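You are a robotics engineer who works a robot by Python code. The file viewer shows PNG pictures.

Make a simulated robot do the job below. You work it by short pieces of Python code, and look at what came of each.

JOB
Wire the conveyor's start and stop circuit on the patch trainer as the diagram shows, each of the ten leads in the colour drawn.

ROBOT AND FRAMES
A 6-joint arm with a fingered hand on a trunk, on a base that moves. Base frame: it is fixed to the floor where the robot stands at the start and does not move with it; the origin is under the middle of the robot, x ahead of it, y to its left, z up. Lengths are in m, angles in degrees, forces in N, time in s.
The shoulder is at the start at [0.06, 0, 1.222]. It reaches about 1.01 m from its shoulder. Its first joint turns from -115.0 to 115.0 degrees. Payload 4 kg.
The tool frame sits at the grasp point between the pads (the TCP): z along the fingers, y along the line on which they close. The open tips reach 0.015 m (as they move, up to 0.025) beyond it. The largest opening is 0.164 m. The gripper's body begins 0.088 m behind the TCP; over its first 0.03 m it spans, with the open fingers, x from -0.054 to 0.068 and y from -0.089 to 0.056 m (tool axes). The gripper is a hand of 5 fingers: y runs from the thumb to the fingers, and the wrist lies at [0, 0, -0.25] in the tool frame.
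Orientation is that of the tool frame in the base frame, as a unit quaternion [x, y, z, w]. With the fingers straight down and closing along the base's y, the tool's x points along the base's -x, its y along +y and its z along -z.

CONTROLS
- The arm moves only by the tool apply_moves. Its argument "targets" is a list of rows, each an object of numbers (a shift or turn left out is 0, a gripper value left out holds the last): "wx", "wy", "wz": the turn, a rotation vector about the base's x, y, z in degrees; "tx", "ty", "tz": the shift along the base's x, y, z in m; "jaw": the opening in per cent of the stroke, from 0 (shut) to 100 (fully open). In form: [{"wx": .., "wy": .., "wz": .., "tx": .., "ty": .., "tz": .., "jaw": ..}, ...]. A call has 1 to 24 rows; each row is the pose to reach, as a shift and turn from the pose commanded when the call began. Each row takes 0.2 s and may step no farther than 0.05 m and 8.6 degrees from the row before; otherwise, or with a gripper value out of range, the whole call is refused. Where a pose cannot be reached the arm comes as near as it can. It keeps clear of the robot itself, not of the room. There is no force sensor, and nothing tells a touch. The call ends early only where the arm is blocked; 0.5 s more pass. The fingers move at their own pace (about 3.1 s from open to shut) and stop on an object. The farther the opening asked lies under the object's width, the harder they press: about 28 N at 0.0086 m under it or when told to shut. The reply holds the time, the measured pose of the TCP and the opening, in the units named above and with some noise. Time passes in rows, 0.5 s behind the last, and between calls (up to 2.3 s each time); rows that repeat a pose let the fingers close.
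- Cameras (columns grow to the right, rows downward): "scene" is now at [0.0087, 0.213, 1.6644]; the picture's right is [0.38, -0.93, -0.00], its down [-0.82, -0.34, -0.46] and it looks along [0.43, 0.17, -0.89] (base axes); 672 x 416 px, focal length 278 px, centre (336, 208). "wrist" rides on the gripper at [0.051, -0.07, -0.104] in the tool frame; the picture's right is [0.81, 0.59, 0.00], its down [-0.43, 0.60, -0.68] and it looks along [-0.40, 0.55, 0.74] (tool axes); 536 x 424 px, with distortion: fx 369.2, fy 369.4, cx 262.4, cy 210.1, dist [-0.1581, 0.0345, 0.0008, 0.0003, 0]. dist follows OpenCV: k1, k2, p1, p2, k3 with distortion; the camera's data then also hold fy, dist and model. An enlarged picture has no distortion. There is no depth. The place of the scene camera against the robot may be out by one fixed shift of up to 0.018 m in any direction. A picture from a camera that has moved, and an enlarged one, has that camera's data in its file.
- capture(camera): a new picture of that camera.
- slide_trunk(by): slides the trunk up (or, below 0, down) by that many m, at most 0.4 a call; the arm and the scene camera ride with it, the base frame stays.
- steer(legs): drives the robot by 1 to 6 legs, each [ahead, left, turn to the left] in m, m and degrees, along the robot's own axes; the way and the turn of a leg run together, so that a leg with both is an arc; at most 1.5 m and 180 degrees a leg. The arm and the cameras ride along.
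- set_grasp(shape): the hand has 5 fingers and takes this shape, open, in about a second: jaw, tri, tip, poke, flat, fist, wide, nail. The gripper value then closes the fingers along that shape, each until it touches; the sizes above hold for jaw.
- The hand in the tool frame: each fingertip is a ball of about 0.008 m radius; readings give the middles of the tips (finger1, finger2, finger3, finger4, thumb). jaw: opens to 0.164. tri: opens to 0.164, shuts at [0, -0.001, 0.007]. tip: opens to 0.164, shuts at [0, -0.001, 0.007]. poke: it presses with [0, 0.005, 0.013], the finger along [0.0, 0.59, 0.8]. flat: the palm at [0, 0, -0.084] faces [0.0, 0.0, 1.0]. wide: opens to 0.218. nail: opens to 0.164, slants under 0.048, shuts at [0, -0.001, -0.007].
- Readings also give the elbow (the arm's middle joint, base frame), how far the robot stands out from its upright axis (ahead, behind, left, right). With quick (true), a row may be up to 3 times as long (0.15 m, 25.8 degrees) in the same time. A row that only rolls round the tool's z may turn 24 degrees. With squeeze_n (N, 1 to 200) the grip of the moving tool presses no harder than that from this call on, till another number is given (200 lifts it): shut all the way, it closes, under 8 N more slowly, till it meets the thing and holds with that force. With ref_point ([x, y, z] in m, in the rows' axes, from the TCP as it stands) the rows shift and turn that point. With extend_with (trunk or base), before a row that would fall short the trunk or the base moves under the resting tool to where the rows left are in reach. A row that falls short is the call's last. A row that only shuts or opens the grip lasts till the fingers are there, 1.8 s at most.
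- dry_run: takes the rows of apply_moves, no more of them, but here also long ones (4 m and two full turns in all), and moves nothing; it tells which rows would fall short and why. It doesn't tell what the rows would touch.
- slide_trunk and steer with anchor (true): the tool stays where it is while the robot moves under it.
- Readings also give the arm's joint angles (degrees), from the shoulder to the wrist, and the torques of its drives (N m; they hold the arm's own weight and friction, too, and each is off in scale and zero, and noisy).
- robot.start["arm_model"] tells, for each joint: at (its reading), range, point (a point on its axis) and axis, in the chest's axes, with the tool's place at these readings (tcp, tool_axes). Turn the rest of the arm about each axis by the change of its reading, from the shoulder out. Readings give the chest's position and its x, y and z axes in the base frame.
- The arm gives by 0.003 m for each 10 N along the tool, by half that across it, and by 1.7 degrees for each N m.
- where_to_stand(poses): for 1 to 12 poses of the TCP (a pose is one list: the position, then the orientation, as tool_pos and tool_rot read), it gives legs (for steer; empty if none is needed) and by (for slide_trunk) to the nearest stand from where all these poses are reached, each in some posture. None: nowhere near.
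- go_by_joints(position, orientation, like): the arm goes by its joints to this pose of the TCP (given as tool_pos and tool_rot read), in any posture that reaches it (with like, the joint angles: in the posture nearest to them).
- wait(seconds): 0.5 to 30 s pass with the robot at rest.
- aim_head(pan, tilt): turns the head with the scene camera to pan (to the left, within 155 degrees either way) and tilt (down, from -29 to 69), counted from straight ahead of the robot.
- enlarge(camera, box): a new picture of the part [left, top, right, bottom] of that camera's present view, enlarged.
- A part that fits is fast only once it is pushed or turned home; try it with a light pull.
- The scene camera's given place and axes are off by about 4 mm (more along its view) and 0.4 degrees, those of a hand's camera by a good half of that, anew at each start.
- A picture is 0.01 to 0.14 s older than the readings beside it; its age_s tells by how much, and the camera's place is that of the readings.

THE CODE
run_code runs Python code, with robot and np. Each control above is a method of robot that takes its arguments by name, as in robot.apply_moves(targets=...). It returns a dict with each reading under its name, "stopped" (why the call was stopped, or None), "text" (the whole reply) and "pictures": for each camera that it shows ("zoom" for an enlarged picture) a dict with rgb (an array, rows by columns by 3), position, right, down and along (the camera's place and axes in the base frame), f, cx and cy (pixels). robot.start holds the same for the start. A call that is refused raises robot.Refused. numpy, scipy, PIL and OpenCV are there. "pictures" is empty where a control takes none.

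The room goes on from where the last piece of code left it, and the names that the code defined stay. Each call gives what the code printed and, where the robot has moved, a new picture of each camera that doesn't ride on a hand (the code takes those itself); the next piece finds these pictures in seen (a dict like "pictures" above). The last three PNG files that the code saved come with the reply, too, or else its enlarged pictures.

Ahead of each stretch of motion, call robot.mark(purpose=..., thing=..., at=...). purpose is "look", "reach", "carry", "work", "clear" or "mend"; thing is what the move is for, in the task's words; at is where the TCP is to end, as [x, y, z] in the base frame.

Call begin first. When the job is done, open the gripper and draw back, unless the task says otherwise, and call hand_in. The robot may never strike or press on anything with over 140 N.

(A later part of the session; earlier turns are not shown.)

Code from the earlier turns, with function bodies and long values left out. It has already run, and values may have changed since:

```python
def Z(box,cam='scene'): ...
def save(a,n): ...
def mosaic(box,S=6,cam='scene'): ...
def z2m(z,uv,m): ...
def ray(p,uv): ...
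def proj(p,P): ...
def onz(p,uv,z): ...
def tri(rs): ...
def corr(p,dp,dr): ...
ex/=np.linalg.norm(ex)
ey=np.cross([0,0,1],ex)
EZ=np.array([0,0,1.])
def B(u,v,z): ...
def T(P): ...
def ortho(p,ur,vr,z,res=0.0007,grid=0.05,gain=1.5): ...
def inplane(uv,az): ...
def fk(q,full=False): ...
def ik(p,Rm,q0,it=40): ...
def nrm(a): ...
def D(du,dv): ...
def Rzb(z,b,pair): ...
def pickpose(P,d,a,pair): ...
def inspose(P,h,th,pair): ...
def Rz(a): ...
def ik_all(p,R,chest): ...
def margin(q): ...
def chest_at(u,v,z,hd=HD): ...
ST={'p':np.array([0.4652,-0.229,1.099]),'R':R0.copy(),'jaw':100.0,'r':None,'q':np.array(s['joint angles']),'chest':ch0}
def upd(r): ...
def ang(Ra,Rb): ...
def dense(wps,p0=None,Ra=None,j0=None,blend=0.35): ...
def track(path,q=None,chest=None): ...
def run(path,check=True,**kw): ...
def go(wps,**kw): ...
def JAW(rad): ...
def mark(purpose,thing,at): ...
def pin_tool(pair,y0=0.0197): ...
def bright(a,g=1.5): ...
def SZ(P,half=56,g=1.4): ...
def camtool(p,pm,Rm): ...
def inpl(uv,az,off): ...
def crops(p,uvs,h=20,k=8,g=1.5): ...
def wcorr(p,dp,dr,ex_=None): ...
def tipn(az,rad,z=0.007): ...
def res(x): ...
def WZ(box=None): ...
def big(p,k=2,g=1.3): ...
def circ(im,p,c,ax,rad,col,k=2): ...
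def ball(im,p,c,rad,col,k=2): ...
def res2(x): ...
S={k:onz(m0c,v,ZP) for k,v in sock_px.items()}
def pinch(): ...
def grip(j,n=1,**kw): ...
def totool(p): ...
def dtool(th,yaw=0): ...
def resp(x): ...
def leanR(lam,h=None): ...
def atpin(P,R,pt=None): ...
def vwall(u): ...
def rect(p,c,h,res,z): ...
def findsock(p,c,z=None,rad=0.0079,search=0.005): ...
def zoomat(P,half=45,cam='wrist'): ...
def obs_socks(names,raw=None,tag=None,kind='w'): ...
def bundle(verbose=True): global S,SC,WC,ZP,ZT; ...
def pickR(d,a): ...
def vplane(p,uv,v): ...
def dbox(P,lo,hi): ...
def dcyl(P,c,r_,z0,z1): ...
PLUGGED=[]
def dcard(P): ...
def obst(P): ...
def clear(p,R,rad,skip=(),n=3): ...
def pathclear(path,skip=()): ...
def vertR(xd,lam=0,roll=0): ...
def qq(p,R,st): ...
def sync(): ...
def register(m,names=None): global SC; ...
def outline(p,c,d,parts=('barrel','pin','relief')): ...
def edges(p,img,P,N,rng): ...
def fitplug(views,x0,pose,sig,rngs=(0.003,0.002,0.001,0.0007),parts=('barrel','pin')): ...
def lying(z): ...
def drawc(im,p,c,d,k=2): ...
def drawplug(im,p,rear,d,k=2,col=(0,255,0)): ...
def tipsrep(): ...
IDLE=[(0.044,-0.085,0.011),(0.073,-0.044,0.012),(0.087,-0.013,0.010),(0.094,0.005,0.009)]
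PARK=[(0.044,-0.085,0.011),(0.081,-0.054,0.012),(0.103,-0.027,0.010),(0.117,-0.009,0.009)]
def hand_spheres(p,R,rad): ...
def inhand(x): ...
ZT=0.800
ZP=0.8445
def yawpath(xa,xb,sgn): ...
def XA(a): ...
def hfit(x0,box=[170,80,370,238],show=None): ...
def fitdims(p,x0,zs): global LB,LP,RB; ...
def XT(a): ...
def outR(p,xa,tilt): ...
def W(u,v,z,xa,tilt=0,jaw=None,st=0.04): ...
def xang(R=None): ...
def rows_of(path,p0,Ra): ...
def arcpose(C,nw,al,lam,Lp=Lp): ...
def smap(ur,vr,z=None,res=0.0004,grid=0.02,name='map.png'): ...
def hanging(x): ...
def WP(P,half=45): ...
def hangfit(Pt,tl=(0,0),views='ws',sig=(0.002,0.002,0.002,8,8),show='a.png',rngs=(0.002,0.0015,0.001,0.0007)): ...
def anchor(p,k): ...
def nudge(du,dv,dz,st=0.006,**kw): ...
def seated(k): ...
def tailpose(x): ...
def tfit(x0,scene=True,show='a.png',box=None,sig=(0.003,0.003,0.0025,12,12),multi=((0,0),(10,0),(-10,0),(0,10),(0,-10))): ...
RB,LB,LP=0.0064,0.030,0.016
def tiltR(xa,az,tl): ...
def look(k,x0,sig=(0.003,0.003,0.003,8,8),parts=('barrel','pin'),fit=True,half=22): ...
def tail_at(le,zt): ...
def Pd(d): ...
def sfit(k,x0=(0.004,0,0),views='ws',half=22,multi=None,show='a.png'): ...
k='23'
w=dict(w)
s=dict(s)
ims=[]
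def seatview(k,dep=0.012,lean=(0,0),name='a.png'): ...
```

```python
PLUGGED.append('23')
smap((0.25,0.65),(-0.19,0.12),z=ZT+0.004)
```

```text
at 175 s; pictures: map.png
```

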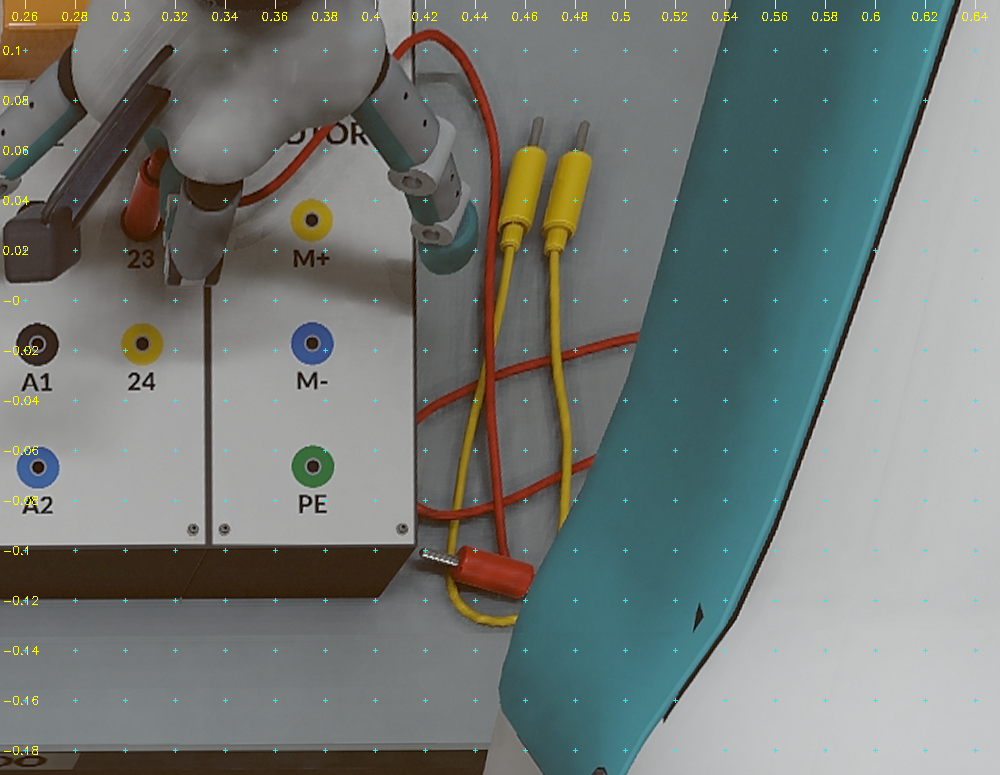

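```python
p0=ST['p'].copy(); R0=ST['R'].copy()
mark('clear','red plug in socket 23',p0+0.07*EZ)
R1=tiltR(174,-54,3)
path=[(p0+0.005*EZ,R0,0),(p0+0.008*EZ,R0,JAW(0.014)),(p0+0.009*EZ+0.001*ex,R0,JAW(0.02)),(p0+0.010*EZ+0.002*ex,R0,JAW(0.02))]
path+=dense([(p0+0.03*EZ+0.003*ex,R0,None,0.012),(p0+0.07*EZ+0.01*ex,R1,None,0.02)],p0=path[-1][0],Ra=R0,j0=path[-1][2])
run(path); HOLD=False
tipsrep()
w1=WZ(); save(big(w1,2,1.4),'w.png')
s=SZ(S['23']+0.02*EZ,30); save(big(s,1.5,1.5),'s.png')
```

```text
t 177.6 err mm [ 0.8 -1.8  1.1] deg 0.24 w 0.0244 q [  0  26 123  -4  29  10]
tips r [118.1  20.   19.5 118.8  20.2] az [ -18.5   53.5  126.5 -161.8  -88. ] z [ -9.6  -7.4  -6.8 -10.7  -6.9] tcp [0.3149 0.0088 0.9427] tq [-0.72, -23.92, -0.04, -6.26]
at 178 s; pictures: scene, w.png, s.png
```

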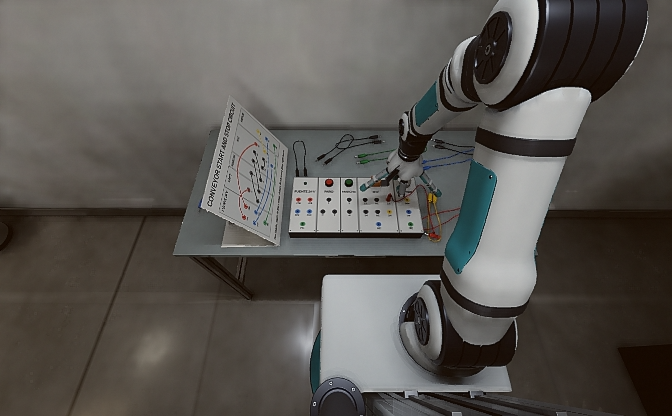

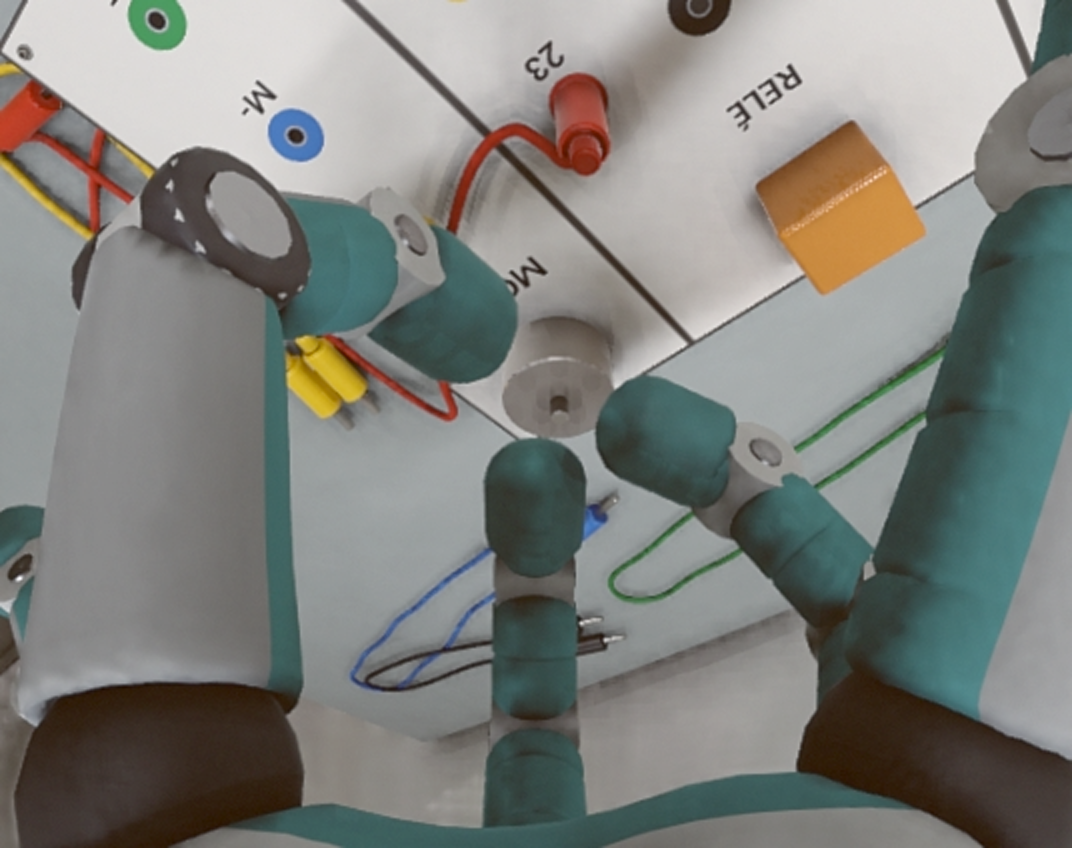

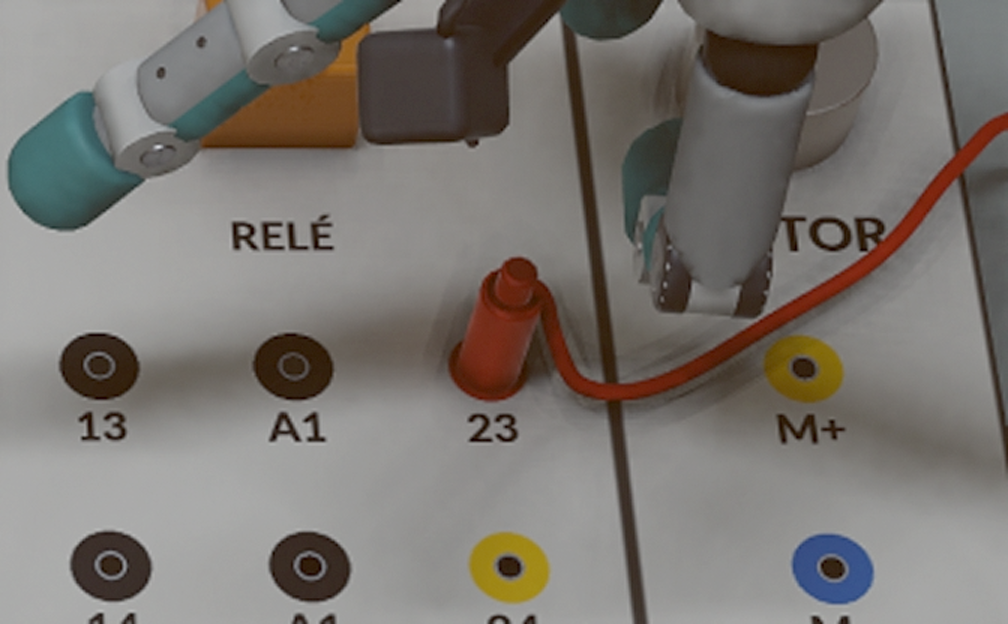

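```python
k='23'
w0=WZ(); 
for kk in ('M-','A1T','PER'): 
    try: anchor(w0,kk)
    except Exception as e: print(e)
w=WP(S[k]+0.018*EZ,45); s=SZ(S[k]+0.015*EZ,11)
ims=[]
for p in (w,s):
    P,rad,e,ok=findsock(p,S[k],search=0.004); print(1000*(T(P)-T(S[k])),rad,e,ok)
    p=dict(p); p['position']=p['position']+(S[k]-P)
    im=big(p,1.3,1.8); im2=im.copy(); drawc(im2,p,*seated(k)([0.016,0,0]),1.3); circ(im2,p,S[k],EZ,0.008,(0,255,255),1.3); ims.append(np.vstack([im[:540],im2[:540]]))
save(np.hstack(ims),'a.png')
m=smap((0.36,0.60),(-0.19,0.0),z=ZT+0.004,res=0.00025)
```

```text
sock M- [-1.6 -1.4] r 8.00 e 0.04 ok 1.00
sock A1T [-0.4 -1.7] r 8.04 e 0.03 ok 0.54
sock PER [-1.6 -0.9] r 7.94 e 0.04 ok 0.72
[-0.7907 -1.3896  0.    ] 0.008117437602873437 2.8806438489620625e-05 0.625
[ 0.0706 -0.6874  0.    ] 0.00823572745247984 3.306505333621531e-05 0.5
at 178 s; pictures: a.png, map.png
```

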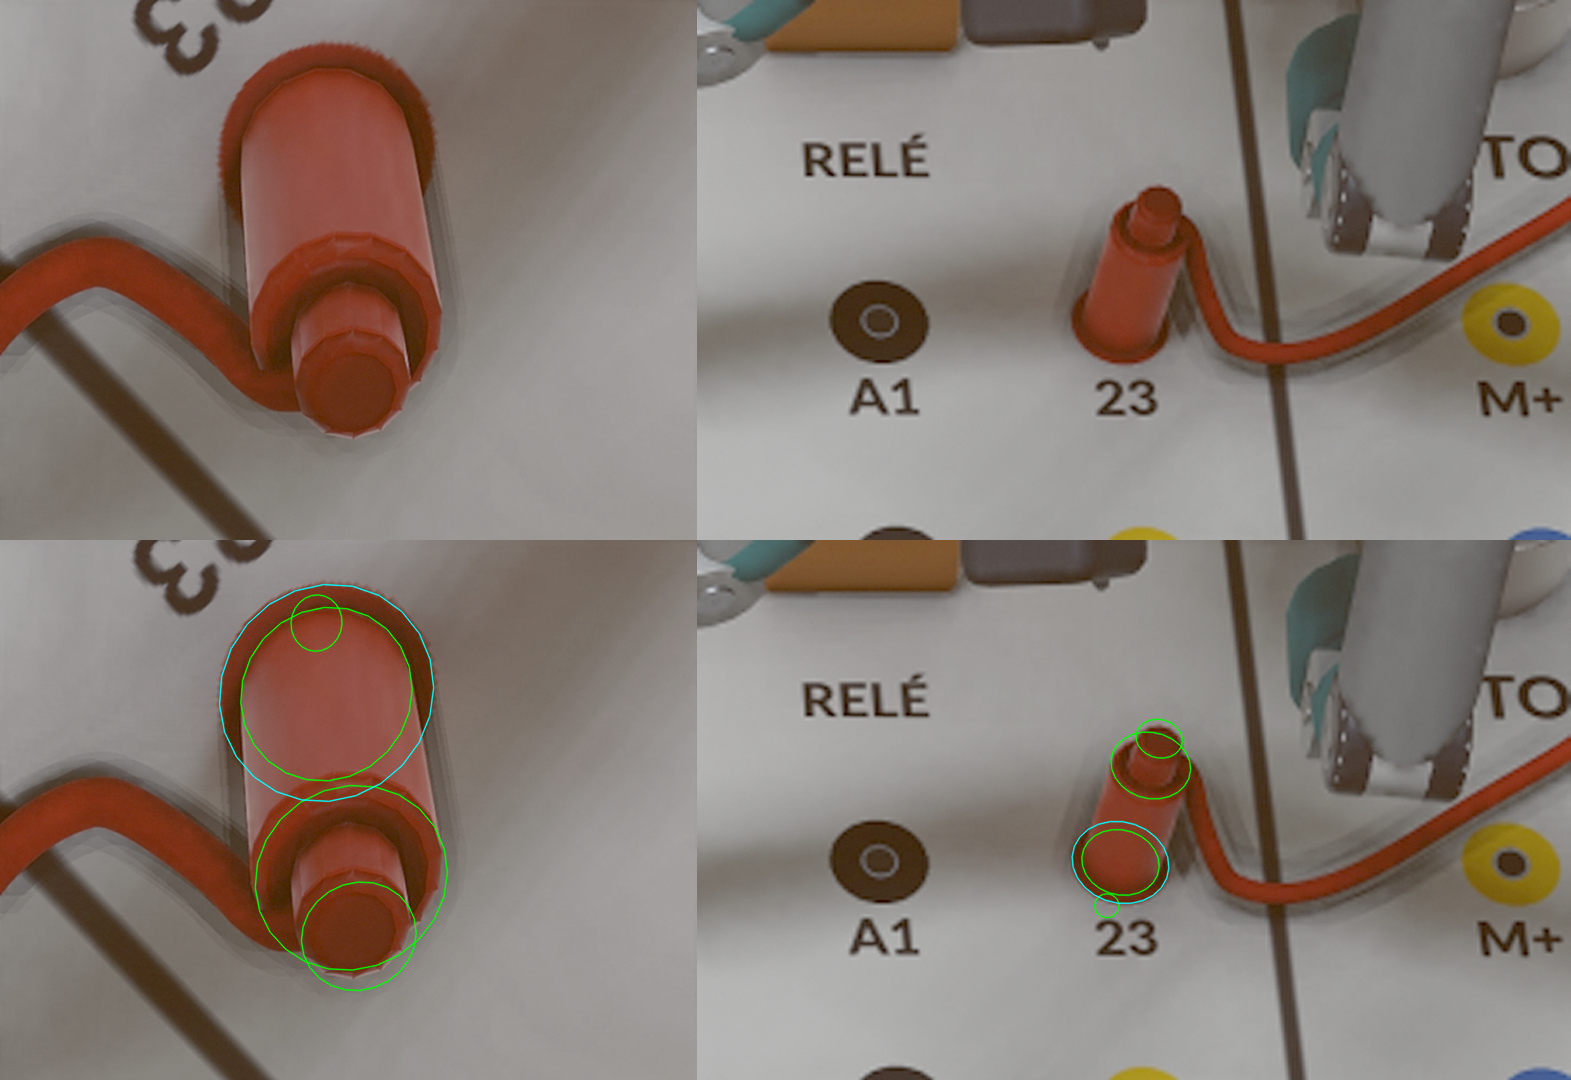

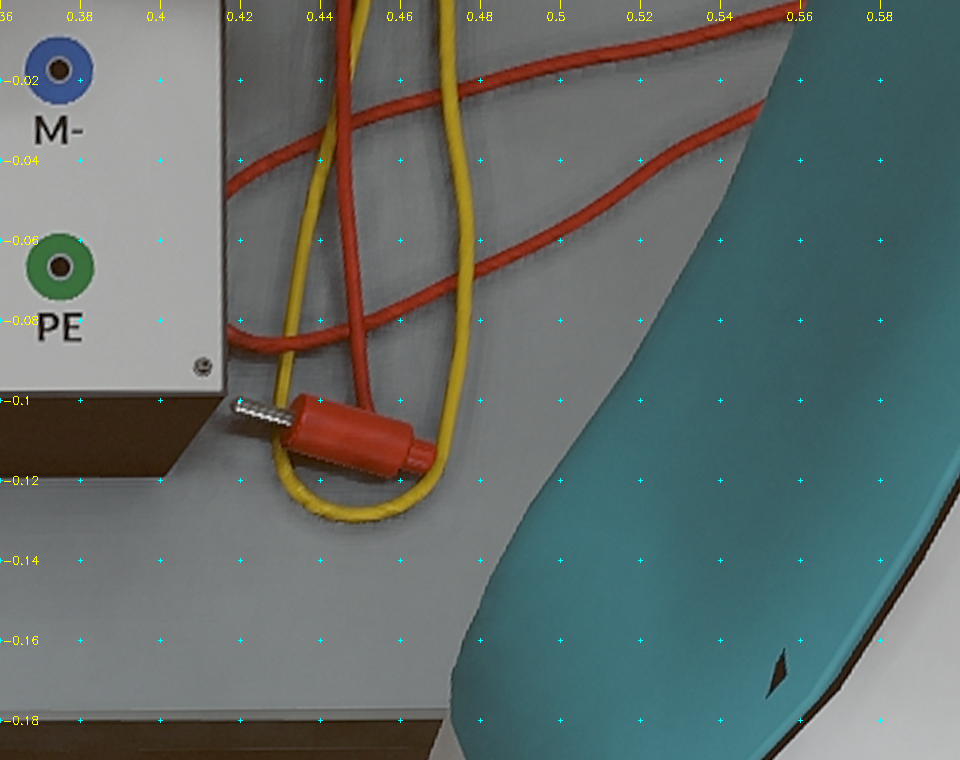

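```python
s=SZ(B(0.447,-0.11,0.807),14)
def lying2(x):
    d=np.cos(np.radians(x[4]))*XT(x[2])+np.sin(np.radians(x[4]))*EZ; return B(x[0],x[1],x[3]),d
xb,e=fitplug([s],[0.446,-0.110,166,0.8085,5],lying2,(0.003,0.003,6,0.001,4)); print(xb,e)
im=big(s,1.5,1.6); drawc(im,s,*lying2(xb),1.5); save(im,'a.png')
HOLD=False
for xa in(166,):
    for hold in(False,True):
        HOLD=hold; print(clear(B(0.447,-0.110,ZT+0.006),vertR(XT(xa)),0.018,skip=('bench',)))
HOLD=False
print(IDLE,PARK)
```

```text
[  0.4451  -0.1111 172.727    0.8084  15.6373] 0.029400292200653034
[(-0.012, 'box', 'f-18'), (0.1151, 'motor', 'f54'), (0.1168, 'plug 23', 'f-18')]
[(-0.0139, 'box', 'f-18'), (0.1151, 'motor', 'f54'), (0.1239, 'plug 23', 'f-18')]
[(0.044, -0.085, 0.011), (0.073, -0.044, 0.012), (0.087, -0.013, 0.01), (0.094, 0.005, 0.009)] [(0.044, -0.085, 0.011), (0.081, -0.054, 0.012), (0.103, -0.027, 0.01), (0.117, -0.009, 0.009)]
at 178 s; pictures: a.png
```

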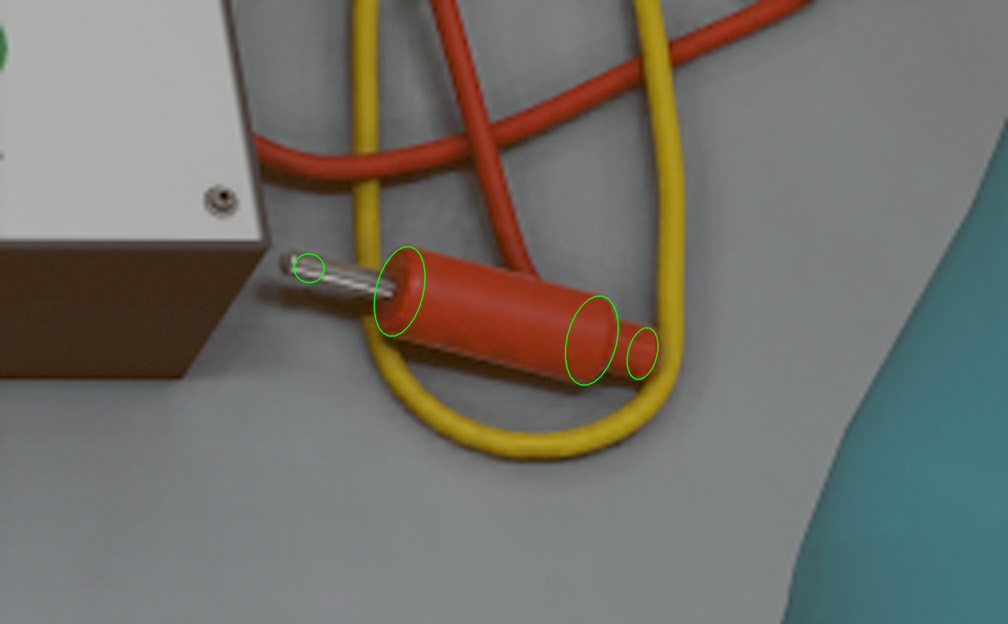

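```python
Rg=vertR(XT(188)); Pg=B(0.453,-0.110,ZT+0.0045)
print(clear(Pg,Rg,0.019,skip=('bench',))); HOLD=True; print(clear(Pg,Rg,0.016,skip=('bench',))); HOLD=False
path=dense([(B(0.43,-0.10,0.915),Rg,JAW(0.019),0.04),(Pg+0.05*EZ,Rg,None,0.025),(Pg+0.03*EZ,Rg,None,0.015)])
print(len(path),pathclear(path))
mark('reach','red lead, second plug',Pg)
run(path)
w=WP(B(0.447,-0.11,0.807),90)
s=SZ(B(0.447,-0.11,0.807),14)
xb2,e=fitplug([w],xb,lying2,(0.002,0.002,4,0.001,5)); print(xb2,e)
im=big(w,1.8,1.6); drawc(im,w,*lying2(xb2),1.8); save(im,'a.png')
save(ortho(WZ(),(0.40,0.51),(-0.15,-0.05),ZT+0.002,res=0.00015,grid=0.01),'b.png')
```

```text
[(-0.0012, 'box', 'f54'), (0.1191, 'plug 23', 'f54'), (0.1215, 'motor', 'f54')]
[(-0.0012, 'box', 'f54'), (0.1191, 'plug 23', 'f54'), (0.1215, 'motor', 'f54')]
9 [((0.013, 'box', 'f54'), 8), ((0.0197, 'box', 'f54'), 7)]
t 180.4 err mm [ 1.1 -0.1  0.6] deg 0.27 w 0.0227 q [ 25  37 132   0  10 -32]
[  0.4451  -0.1107 176.2954   0.808   18.414 ] 0.049350810238291916
at 180 s; pictures: scene, a.png, b.png
```

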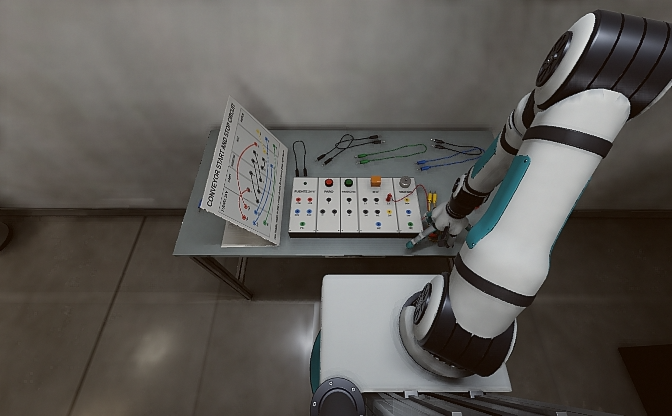

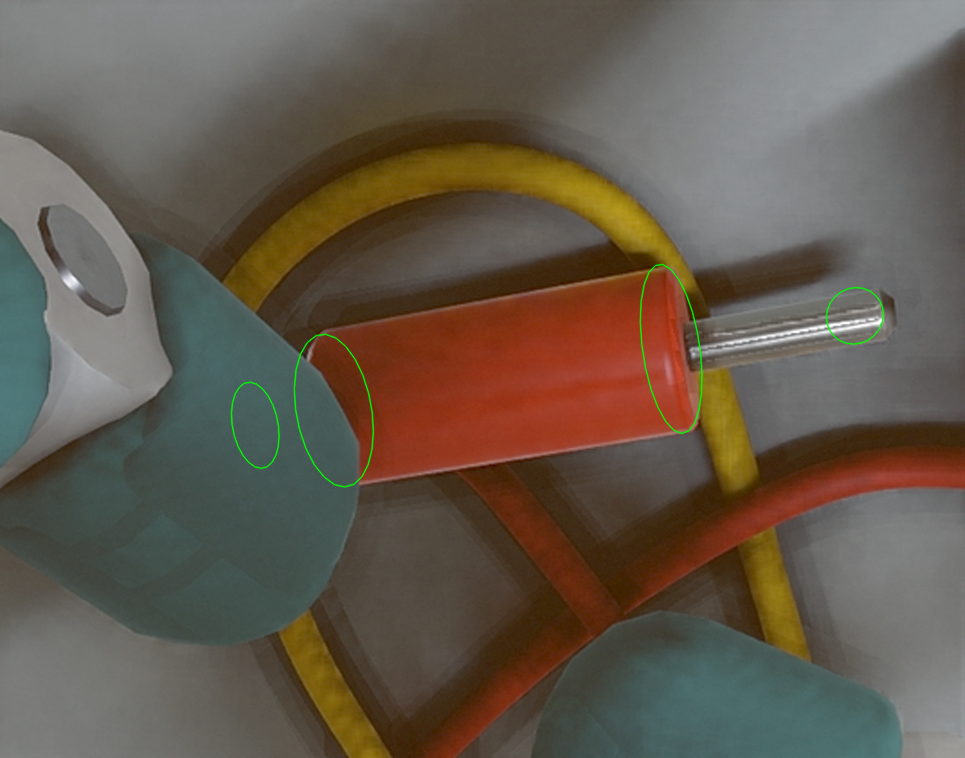

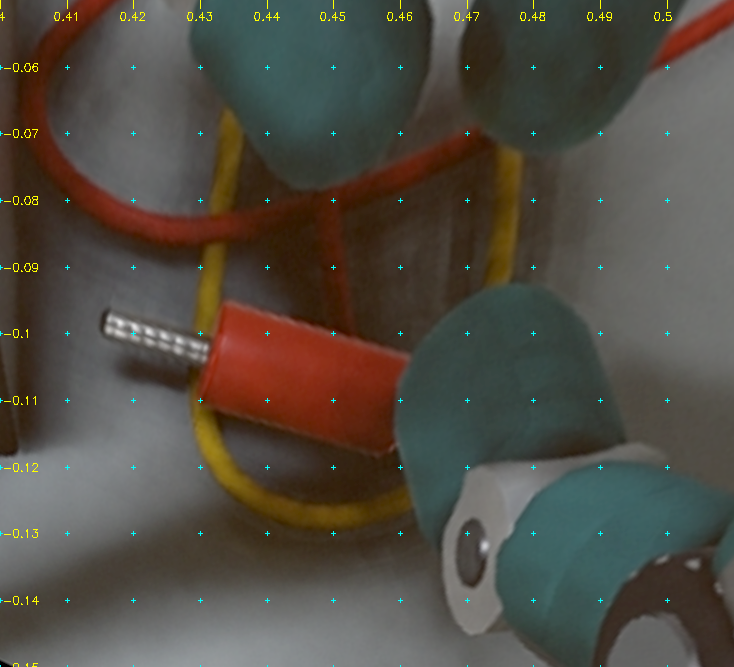

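```python
for xa in(178,180,182,184,186):
    Rg=vertR(XT(xa),-1.5); Pg=B(0.4500,-0.1105,ZT+0.004); o=[]
    for HOLD in(False,True):
        P,rr,nm=hand_spheres(Pg,Rg,0.019); dd=obst(P)['box']-rr
        o.append({n:round(1000*min(d for d,m in zip(dd,nm) if m==n),1) for n in('f54','f-18','cam')})
    print(xa,o)
HOLD=False
tipsrep()
```

```text
178 [{'f54': np.float64(4.7), 'f-18': np.float64(6.8), 'cam': np.float64(76.6)}, {'f54': np.float64(4.7), 'f-18': np.float64(1.7), 'cam': np.float64(76.6)}]
180 [{'f54': np.float64(3.1), 'f-18': np.float64(9.6), 'cam': np.float64(77.7)}, {'f54': np.float64(3.1), 'f-18': np.float64(4.0), 'cam': np.float64(77.7)}]
182 [{'f54': np.float64(1.4), 'f-18': np.float64(12.3), 'cam': np.float64(78.9)}, {'f54': np.float64(1.4), 'f-18': np.float64(6.2), 'cam': np.float64(78.9)}]
184 [{'f54': np.float64(-0.1), 'f-18': np.float64(15.0), 'cam': np.float64(80.0)}, {'f54': np.float64(-0.1), 'f-18': np.float64(8.5), 'cam': np.float64(80.0)}]
186 [{'f54': np.float64(-1.6), 'f-18': np.float64(17.7), 'cam': np.float64(81.1)}, {'f54': np.float64(-1.6), 'f-18': np.float64(10.7), 'cam': np.float64(81.1)}]
tips r [118.1  18.4  19.5 118.8  19.4] az [ -18.5   55.6  126.5 -161.8  -90.6] z [ -9.6  -7.   -6.8 -10.7  -7. ] tcp [ 0.4541 -0.1101  0.8351] tq [-0.92, -24.35, -0.31, -2.86]
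at 180 s; pictures: none, as the robot has not moved
```

```python
Rg=vertR(XT(180),-1.0); Pg=B(0.4495,-0.1100,ZT+0.0035)
go([(Pg+0.014*EZ,Rg,JAW(0.0185),0.012),(Pg,Rg,None,0.006)])
w=WP(B(0.447,-0.11,0.807),110); save(big(w,1.6,1.6),'a.png'); tipsrep()
```

```text
t 181.8 err mm [1.9 1.6 0.4] deg 0.11 w 0.0213 q [ 25  43 130   7   8 -31]
tips r [118.1  18.4  19.2 118.8  18. ] az [ -18.5   55.6  125.7 -161.8  -88.1] z [ -9.6  -7.   -6.9 -10.7  -7.1] tcp [ 0.4514 -0.1084  0.8039] tq [-0.35, -25.78, -0.2, -1.32]
at 182 s; pictures: scene, a.png
```

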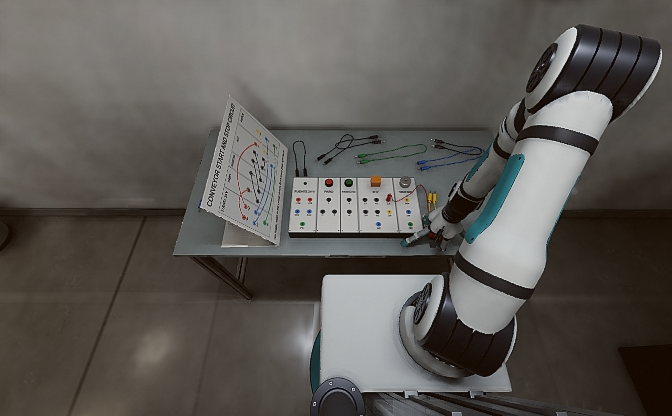

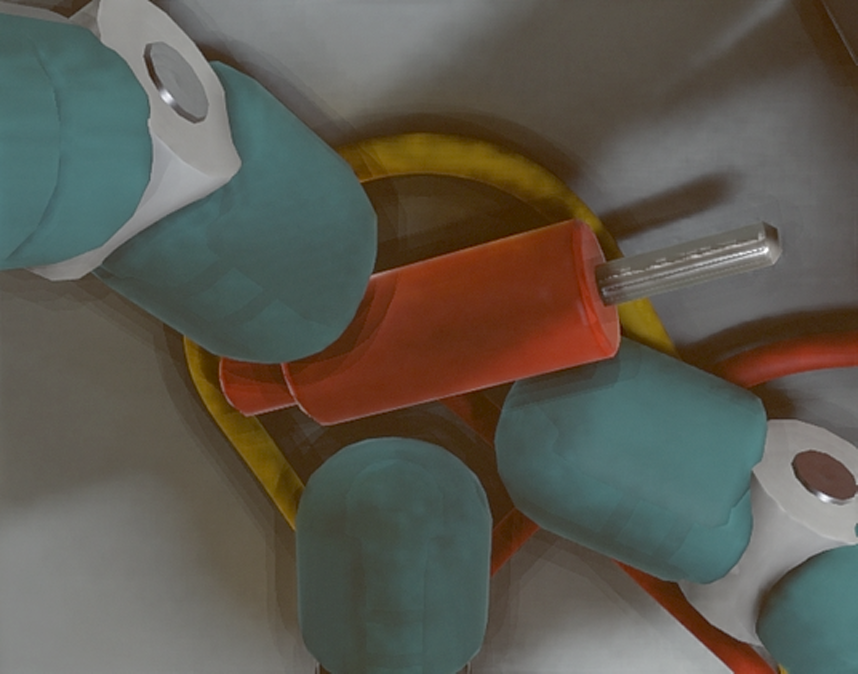

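```python
p0=ST['p'].copy(); R0=ST['R'].copy()
run([(p0,R0,0)],squeeze_n=5); tipsrep(); HOLD=True
mark('carry','red lead, second plug',B(0.13,0.0,ZP+0.004))
go([(p0+0.008*EZ,R0,0,0.004),(p0+0.032*EZ+0.003*ex,R0,0,0.008)])
tipsrep(); w=WZ(); save(big(w,2,1.5),'a.png')
```

```text
t 183.1 err mm [1.8 0.2 1.2] deg 0.18 w 0.0091 q [ 25  43 130   6   8 -31]
tips r [109.9  13.1  13.6 110.1  12.9] az [ -17.7   56.8  123.3 -161.8  -90.4] z [-3.4 -7.1 -7.5 -3.  -6.5] tcp [ 0.4513 -0.1098  0.8047] tq [-1.76, -25.02, -0.38, -1.47]
t 184.8 err mm [1.  0.8 1.4] deg 0.11 w 0.0093 q [ 25  37 132   5  11 -30]
tips r [ 99.3  13.8  13.6 107.8  12.9] az [ -18.1   55.   123.3 -161.5  -90.4] z [ 2.4 -6.9 -7.5 -1.9 -6.5] tcp [ 0.4535 -0.1092  0.8369] tq [-0.42, -23.35, -0.66, -3.15]
at 185 s; pictures: scene, a.png
```

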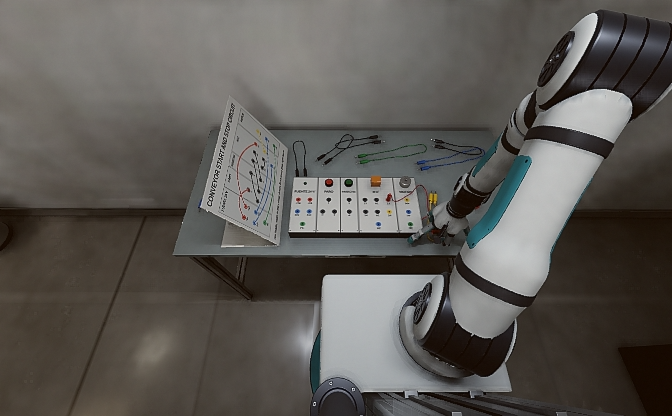

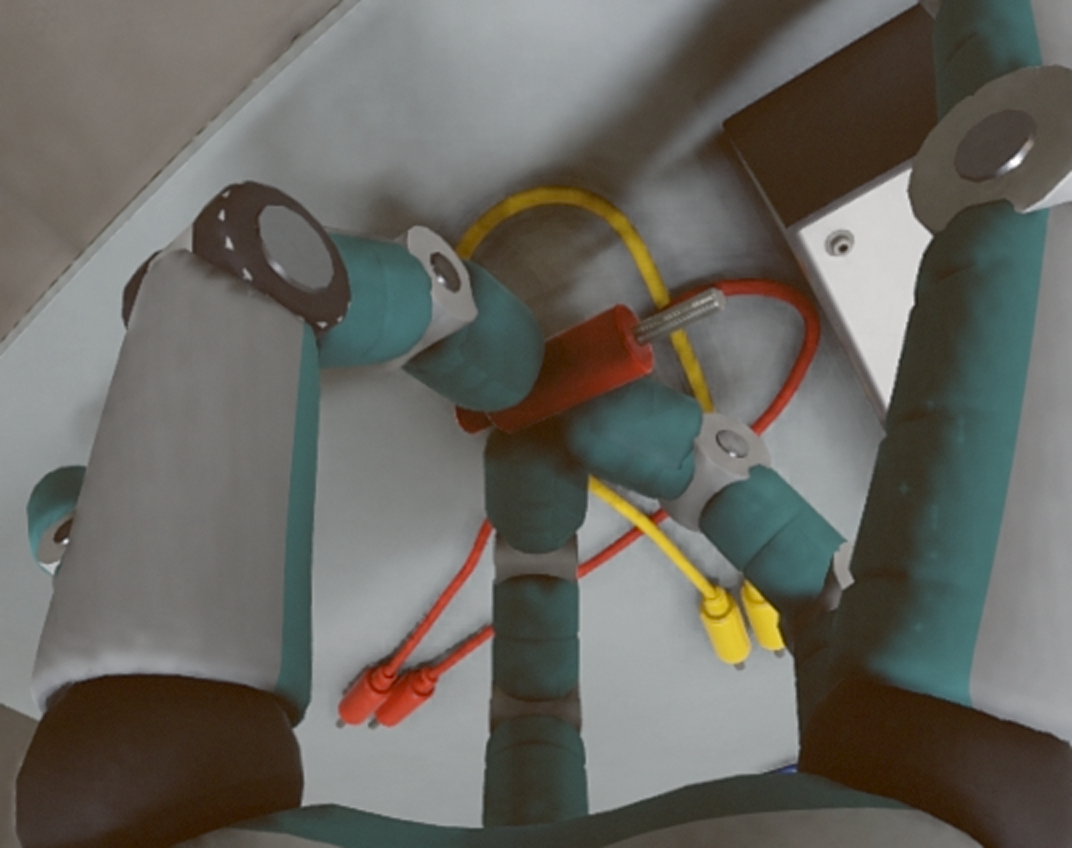

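```python
def tiltfor(z): return float(np.clip((z-1.0)*85,0,30))
def Wz(u,v,z,xa,st=0.04,jaw=None): return W(u,v,z,xa,tiltfor(z),jaw,st)
wps=[Wz(0.45,-0.07,0.93,180,0.03),Wz(0.40,0.0,1.10,180,0.045),Wz(0.325,0.06,1.24,182,0.045),Wz(0.285,0.07,1.225,185,0.03),
     Wz(0.255,0.055,1.18,188,0.03),Wz(0.22,0.06,1.14,192,0.03),Wz(0.185,0.095,1.095,196,0.03),Wz(0.15,0.105,1.055,200,0.03),Wz(0.08,0.10,0.985,208,0.03),Wz(0.045,0.062,0.935,215,0.03),Wz(0.018,0.02,0.885,220,0.025)]
path=dense(wps); qs,mx,mg=track(path); print(len(path),mx,mg,pathclear(path)); 
H=S['23']+0.03*EZ; print(max(np.linalg.norm(p-H) for p,_,_ in path))
for hold in(True,False):
    HOLD=hold; print(clear(B(0.0,-0.015,ZP+0.004),vertR(XT(220)),0.02,skip=('box',)))
HOLD=True
```

```text
30 4.962288195470137 14.702703234742739 [((0.008, 'box', 'tip-18'), 0), ((0.0125, 'paro', 'tip198'), 29)]
0.364973022486814
[(0.0284, 'card', 'tip-18'), (0.0291, 'paro', 'tip198'), (0.0335, 'bench', 'tip54')]
[(0.0228, 'paro', 'tip198'), (0.0252, 'card', 'tip-18'), (0.0335, 'bench', 'tip54')]
at 185 s; pictures: none, as the robot has not moved
```

```python
wps[-2]=Wz(0.042,0.058,0.94,215,0.03); wps[-1]=Wz(0.014,0.008,0.885,220,0.022)
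path=dense(wps); print(pathclear(path))
mark('carry','red lead, second plug',B(0.0,-0.015,ZP+0.004))
run(path); tipsrep()
w=WZ(); save(big(w,2,1.5),'a.png')
m=smap((-0.08,0.50),(-0.14,0.16),z=ZP,res=0.0005)
```

```text
[((0.0084, 'box', 'tip-18'), 0), ((0.0169, 'paro', 'tip198'), 29)]
t 192.6 err mm [ 2.6 -2.9 -2.4] deg 0.31 w 0.009 q [-33  43 103   0  34  -6]
tips r [102.1  12.9  13.6 107.1  12.8] az [ -18.6   56.7  123.3 -161.7  -90.4] z [-0.4 -7.3 -7.5 -1.7 -8.3] tcp [0.0166 0.0051 0.8826] tq [0.22, -32.26, -0.05, -6.54]
at 193 s; pictures: scene, a.png, map.png
```

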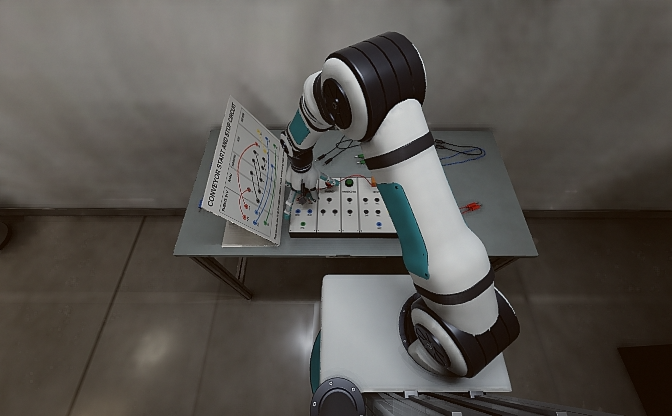

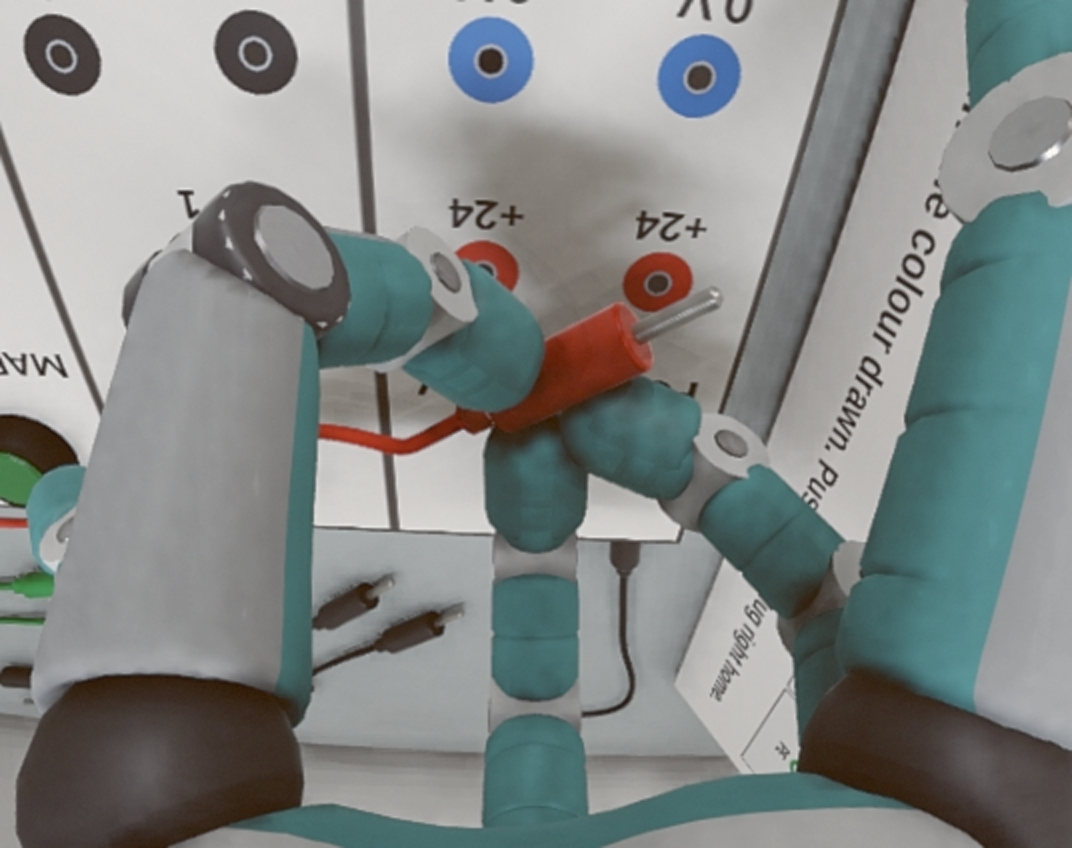

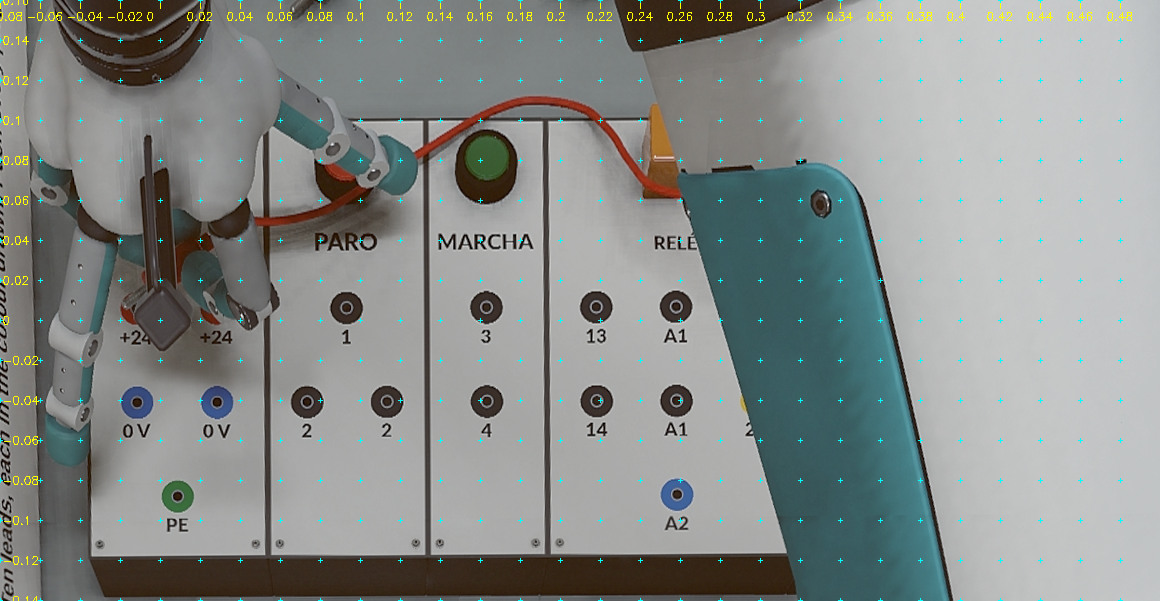

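```python
xh,_=hfit([0.005,-0.001,-0.005,0,0],show='h.png')
R0=vertR(XT(220)); Pl=B(0.008,-0.027,ZP+0.0045)
go([(Pl+0.012*EZ-0.006*XT(220),R0,0,0.016),(Pl,R0,0,0.007)])
mark('reach','red lead, cord behind the second plug',Pl-0.026*XT(220))
run([(Pl,R0,JAW(0.0205))]); HOLD=False
tipsrep()
w=WZ([130,60,400,274]); 
c,d=inhand(xh); cw=T(ST['pm']+ST['Rm']@c)
xl,e=fitplug([w],[cw[0],cw[1],220],lying(ZP+RB),(0.003,0.003,8)); print(xl,e)
im=big(w,2,1.5); drawc(im,w,*lying(ZP+RB)(xl),2); save(im,'a.png')
```

```text
in hand [ 5.9 -1.8 -3.4] [5. 7.] e 0.047
t 193.9 err mm [ 2.6 -0.6 -0.4] deg 0.41 w 0.009 q [-36  45 107   0  28  -4]
t 195.6 err mm [ 2.9  0.2 -1. ] deg 0.41 w 0.0251 q [-36  45 107   0  28  -4]
tips r [115.6  20.7  20.5 118.4  21.2] az [ -17.6   54.8  127.7 -162.2  -88.4] z [ -8.7  -7.4  -7.6 -10.3  -6.2] tcp [ 0.0109 -0.0268  0.848 ] tq [-0.8, -31.06, -0.16, -5.65]
[  0.0063  -0.0336 228.5152] 0.06553182273564806
at 196 s; pictures: scene, h.png, a.png
```

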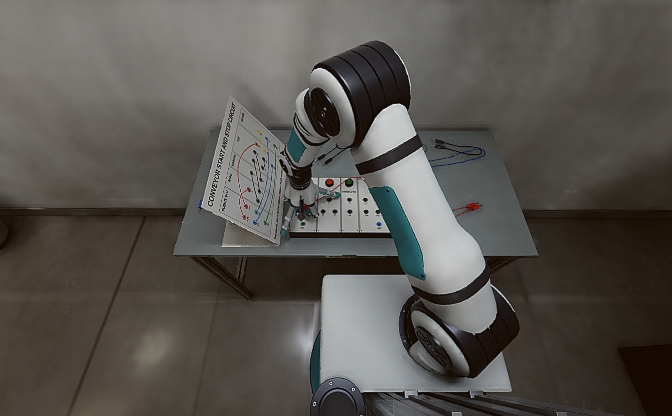

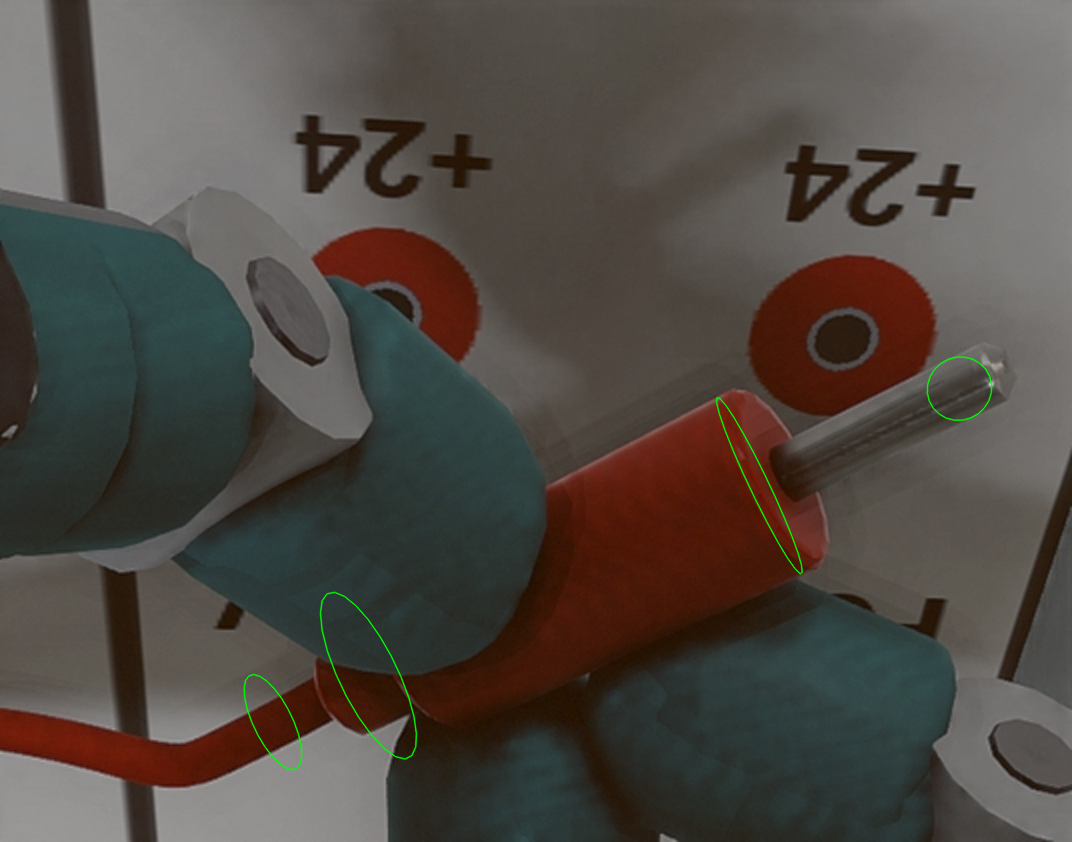

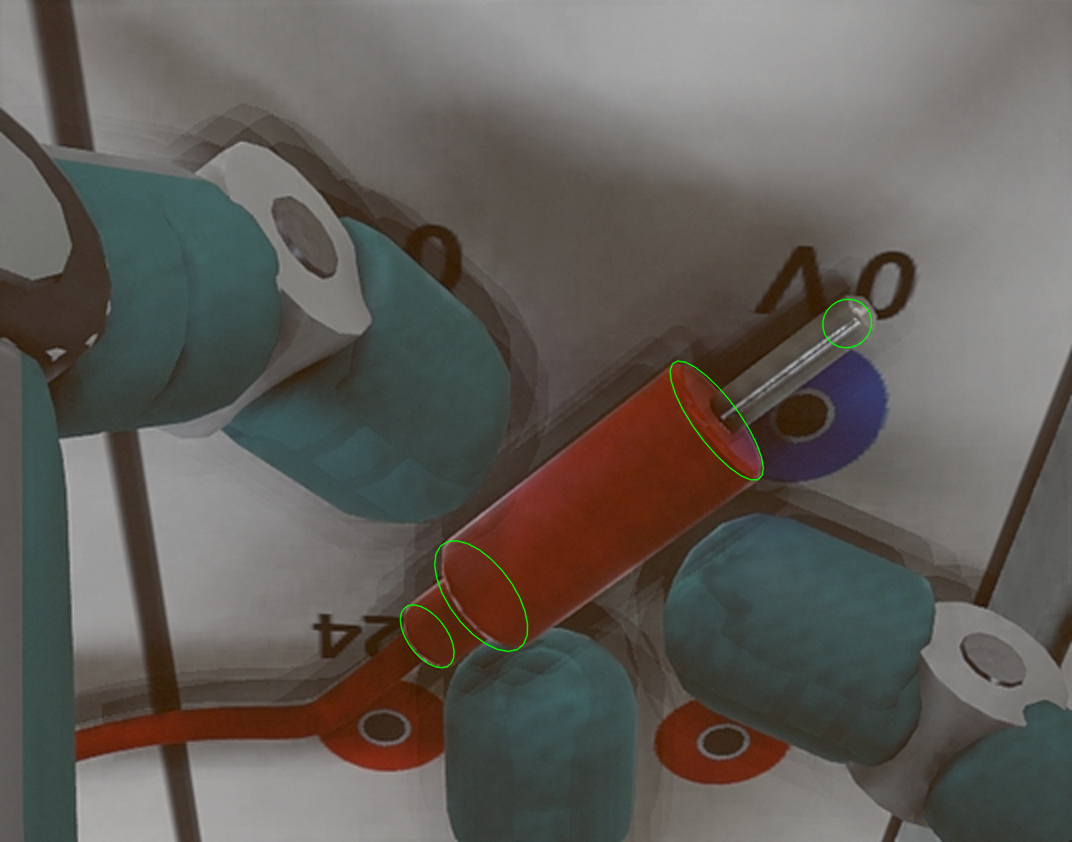

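```python
R0=vertR(XT(227)); Ph=B(xl[0],xl[1],ZP+0.004)-0.034*XT(xl[2])-0.0022*ex
print(T(Ph),clear(Ph,R0,0.016,skip=('box',)))
go([((Ph+ST['p'])/2+0.003*EZ,R0,JAW(0.0205),0.008),(Ph,R0,JAW(0.016),0.008)])
w=WZ([130,30,400,244]); 
xl,e=fitplug([w],xl,lying(ZP+RB),(0.003,0.003,8)); print(xl,e); c,d=lying(ZP+RB)(xl); print('rear in tool',1000*ST['Rm'].T@(c-LB/2*d-ST['pm']))
im=big(w,2,1.5); drawc(im,w,c,d,2); ball(im,w,np.r_[ST['pm'][:2],ZP+0.003],0.001,(255,255,0)); save(im,'a.png'); tipsrep()
```

```text
[ 0.0267 -0.0081  0.8485] [(0.0172, 'paro', 'f198'), (0.0174, 'marcha', 'tip198'), (0.0335, 'bench', 'tip54')]
t 197.0 err mm [ 2.3 -1.4  0. ] deg 0.21 w 0.0199 q [-33  46 106   0  28 -14]
[  0.007   -0.0345 229.0223] 0.04335647236237188
rear in tool [18.2967 -0.4228 -2.4421]
tips r [115.6  18.4  17.7 117.7  17.4] az [ -17.6   54.9  124.4 -161.9  -91. ] z [ -8.7  -7.6  -7.8 -10.6  -8.1] tcp [ 0.029  -0.0095  0.8485] tq [-0.97, -31.64, -0.3, -5.98]
at 197 s; pictures: scene, a.png
```

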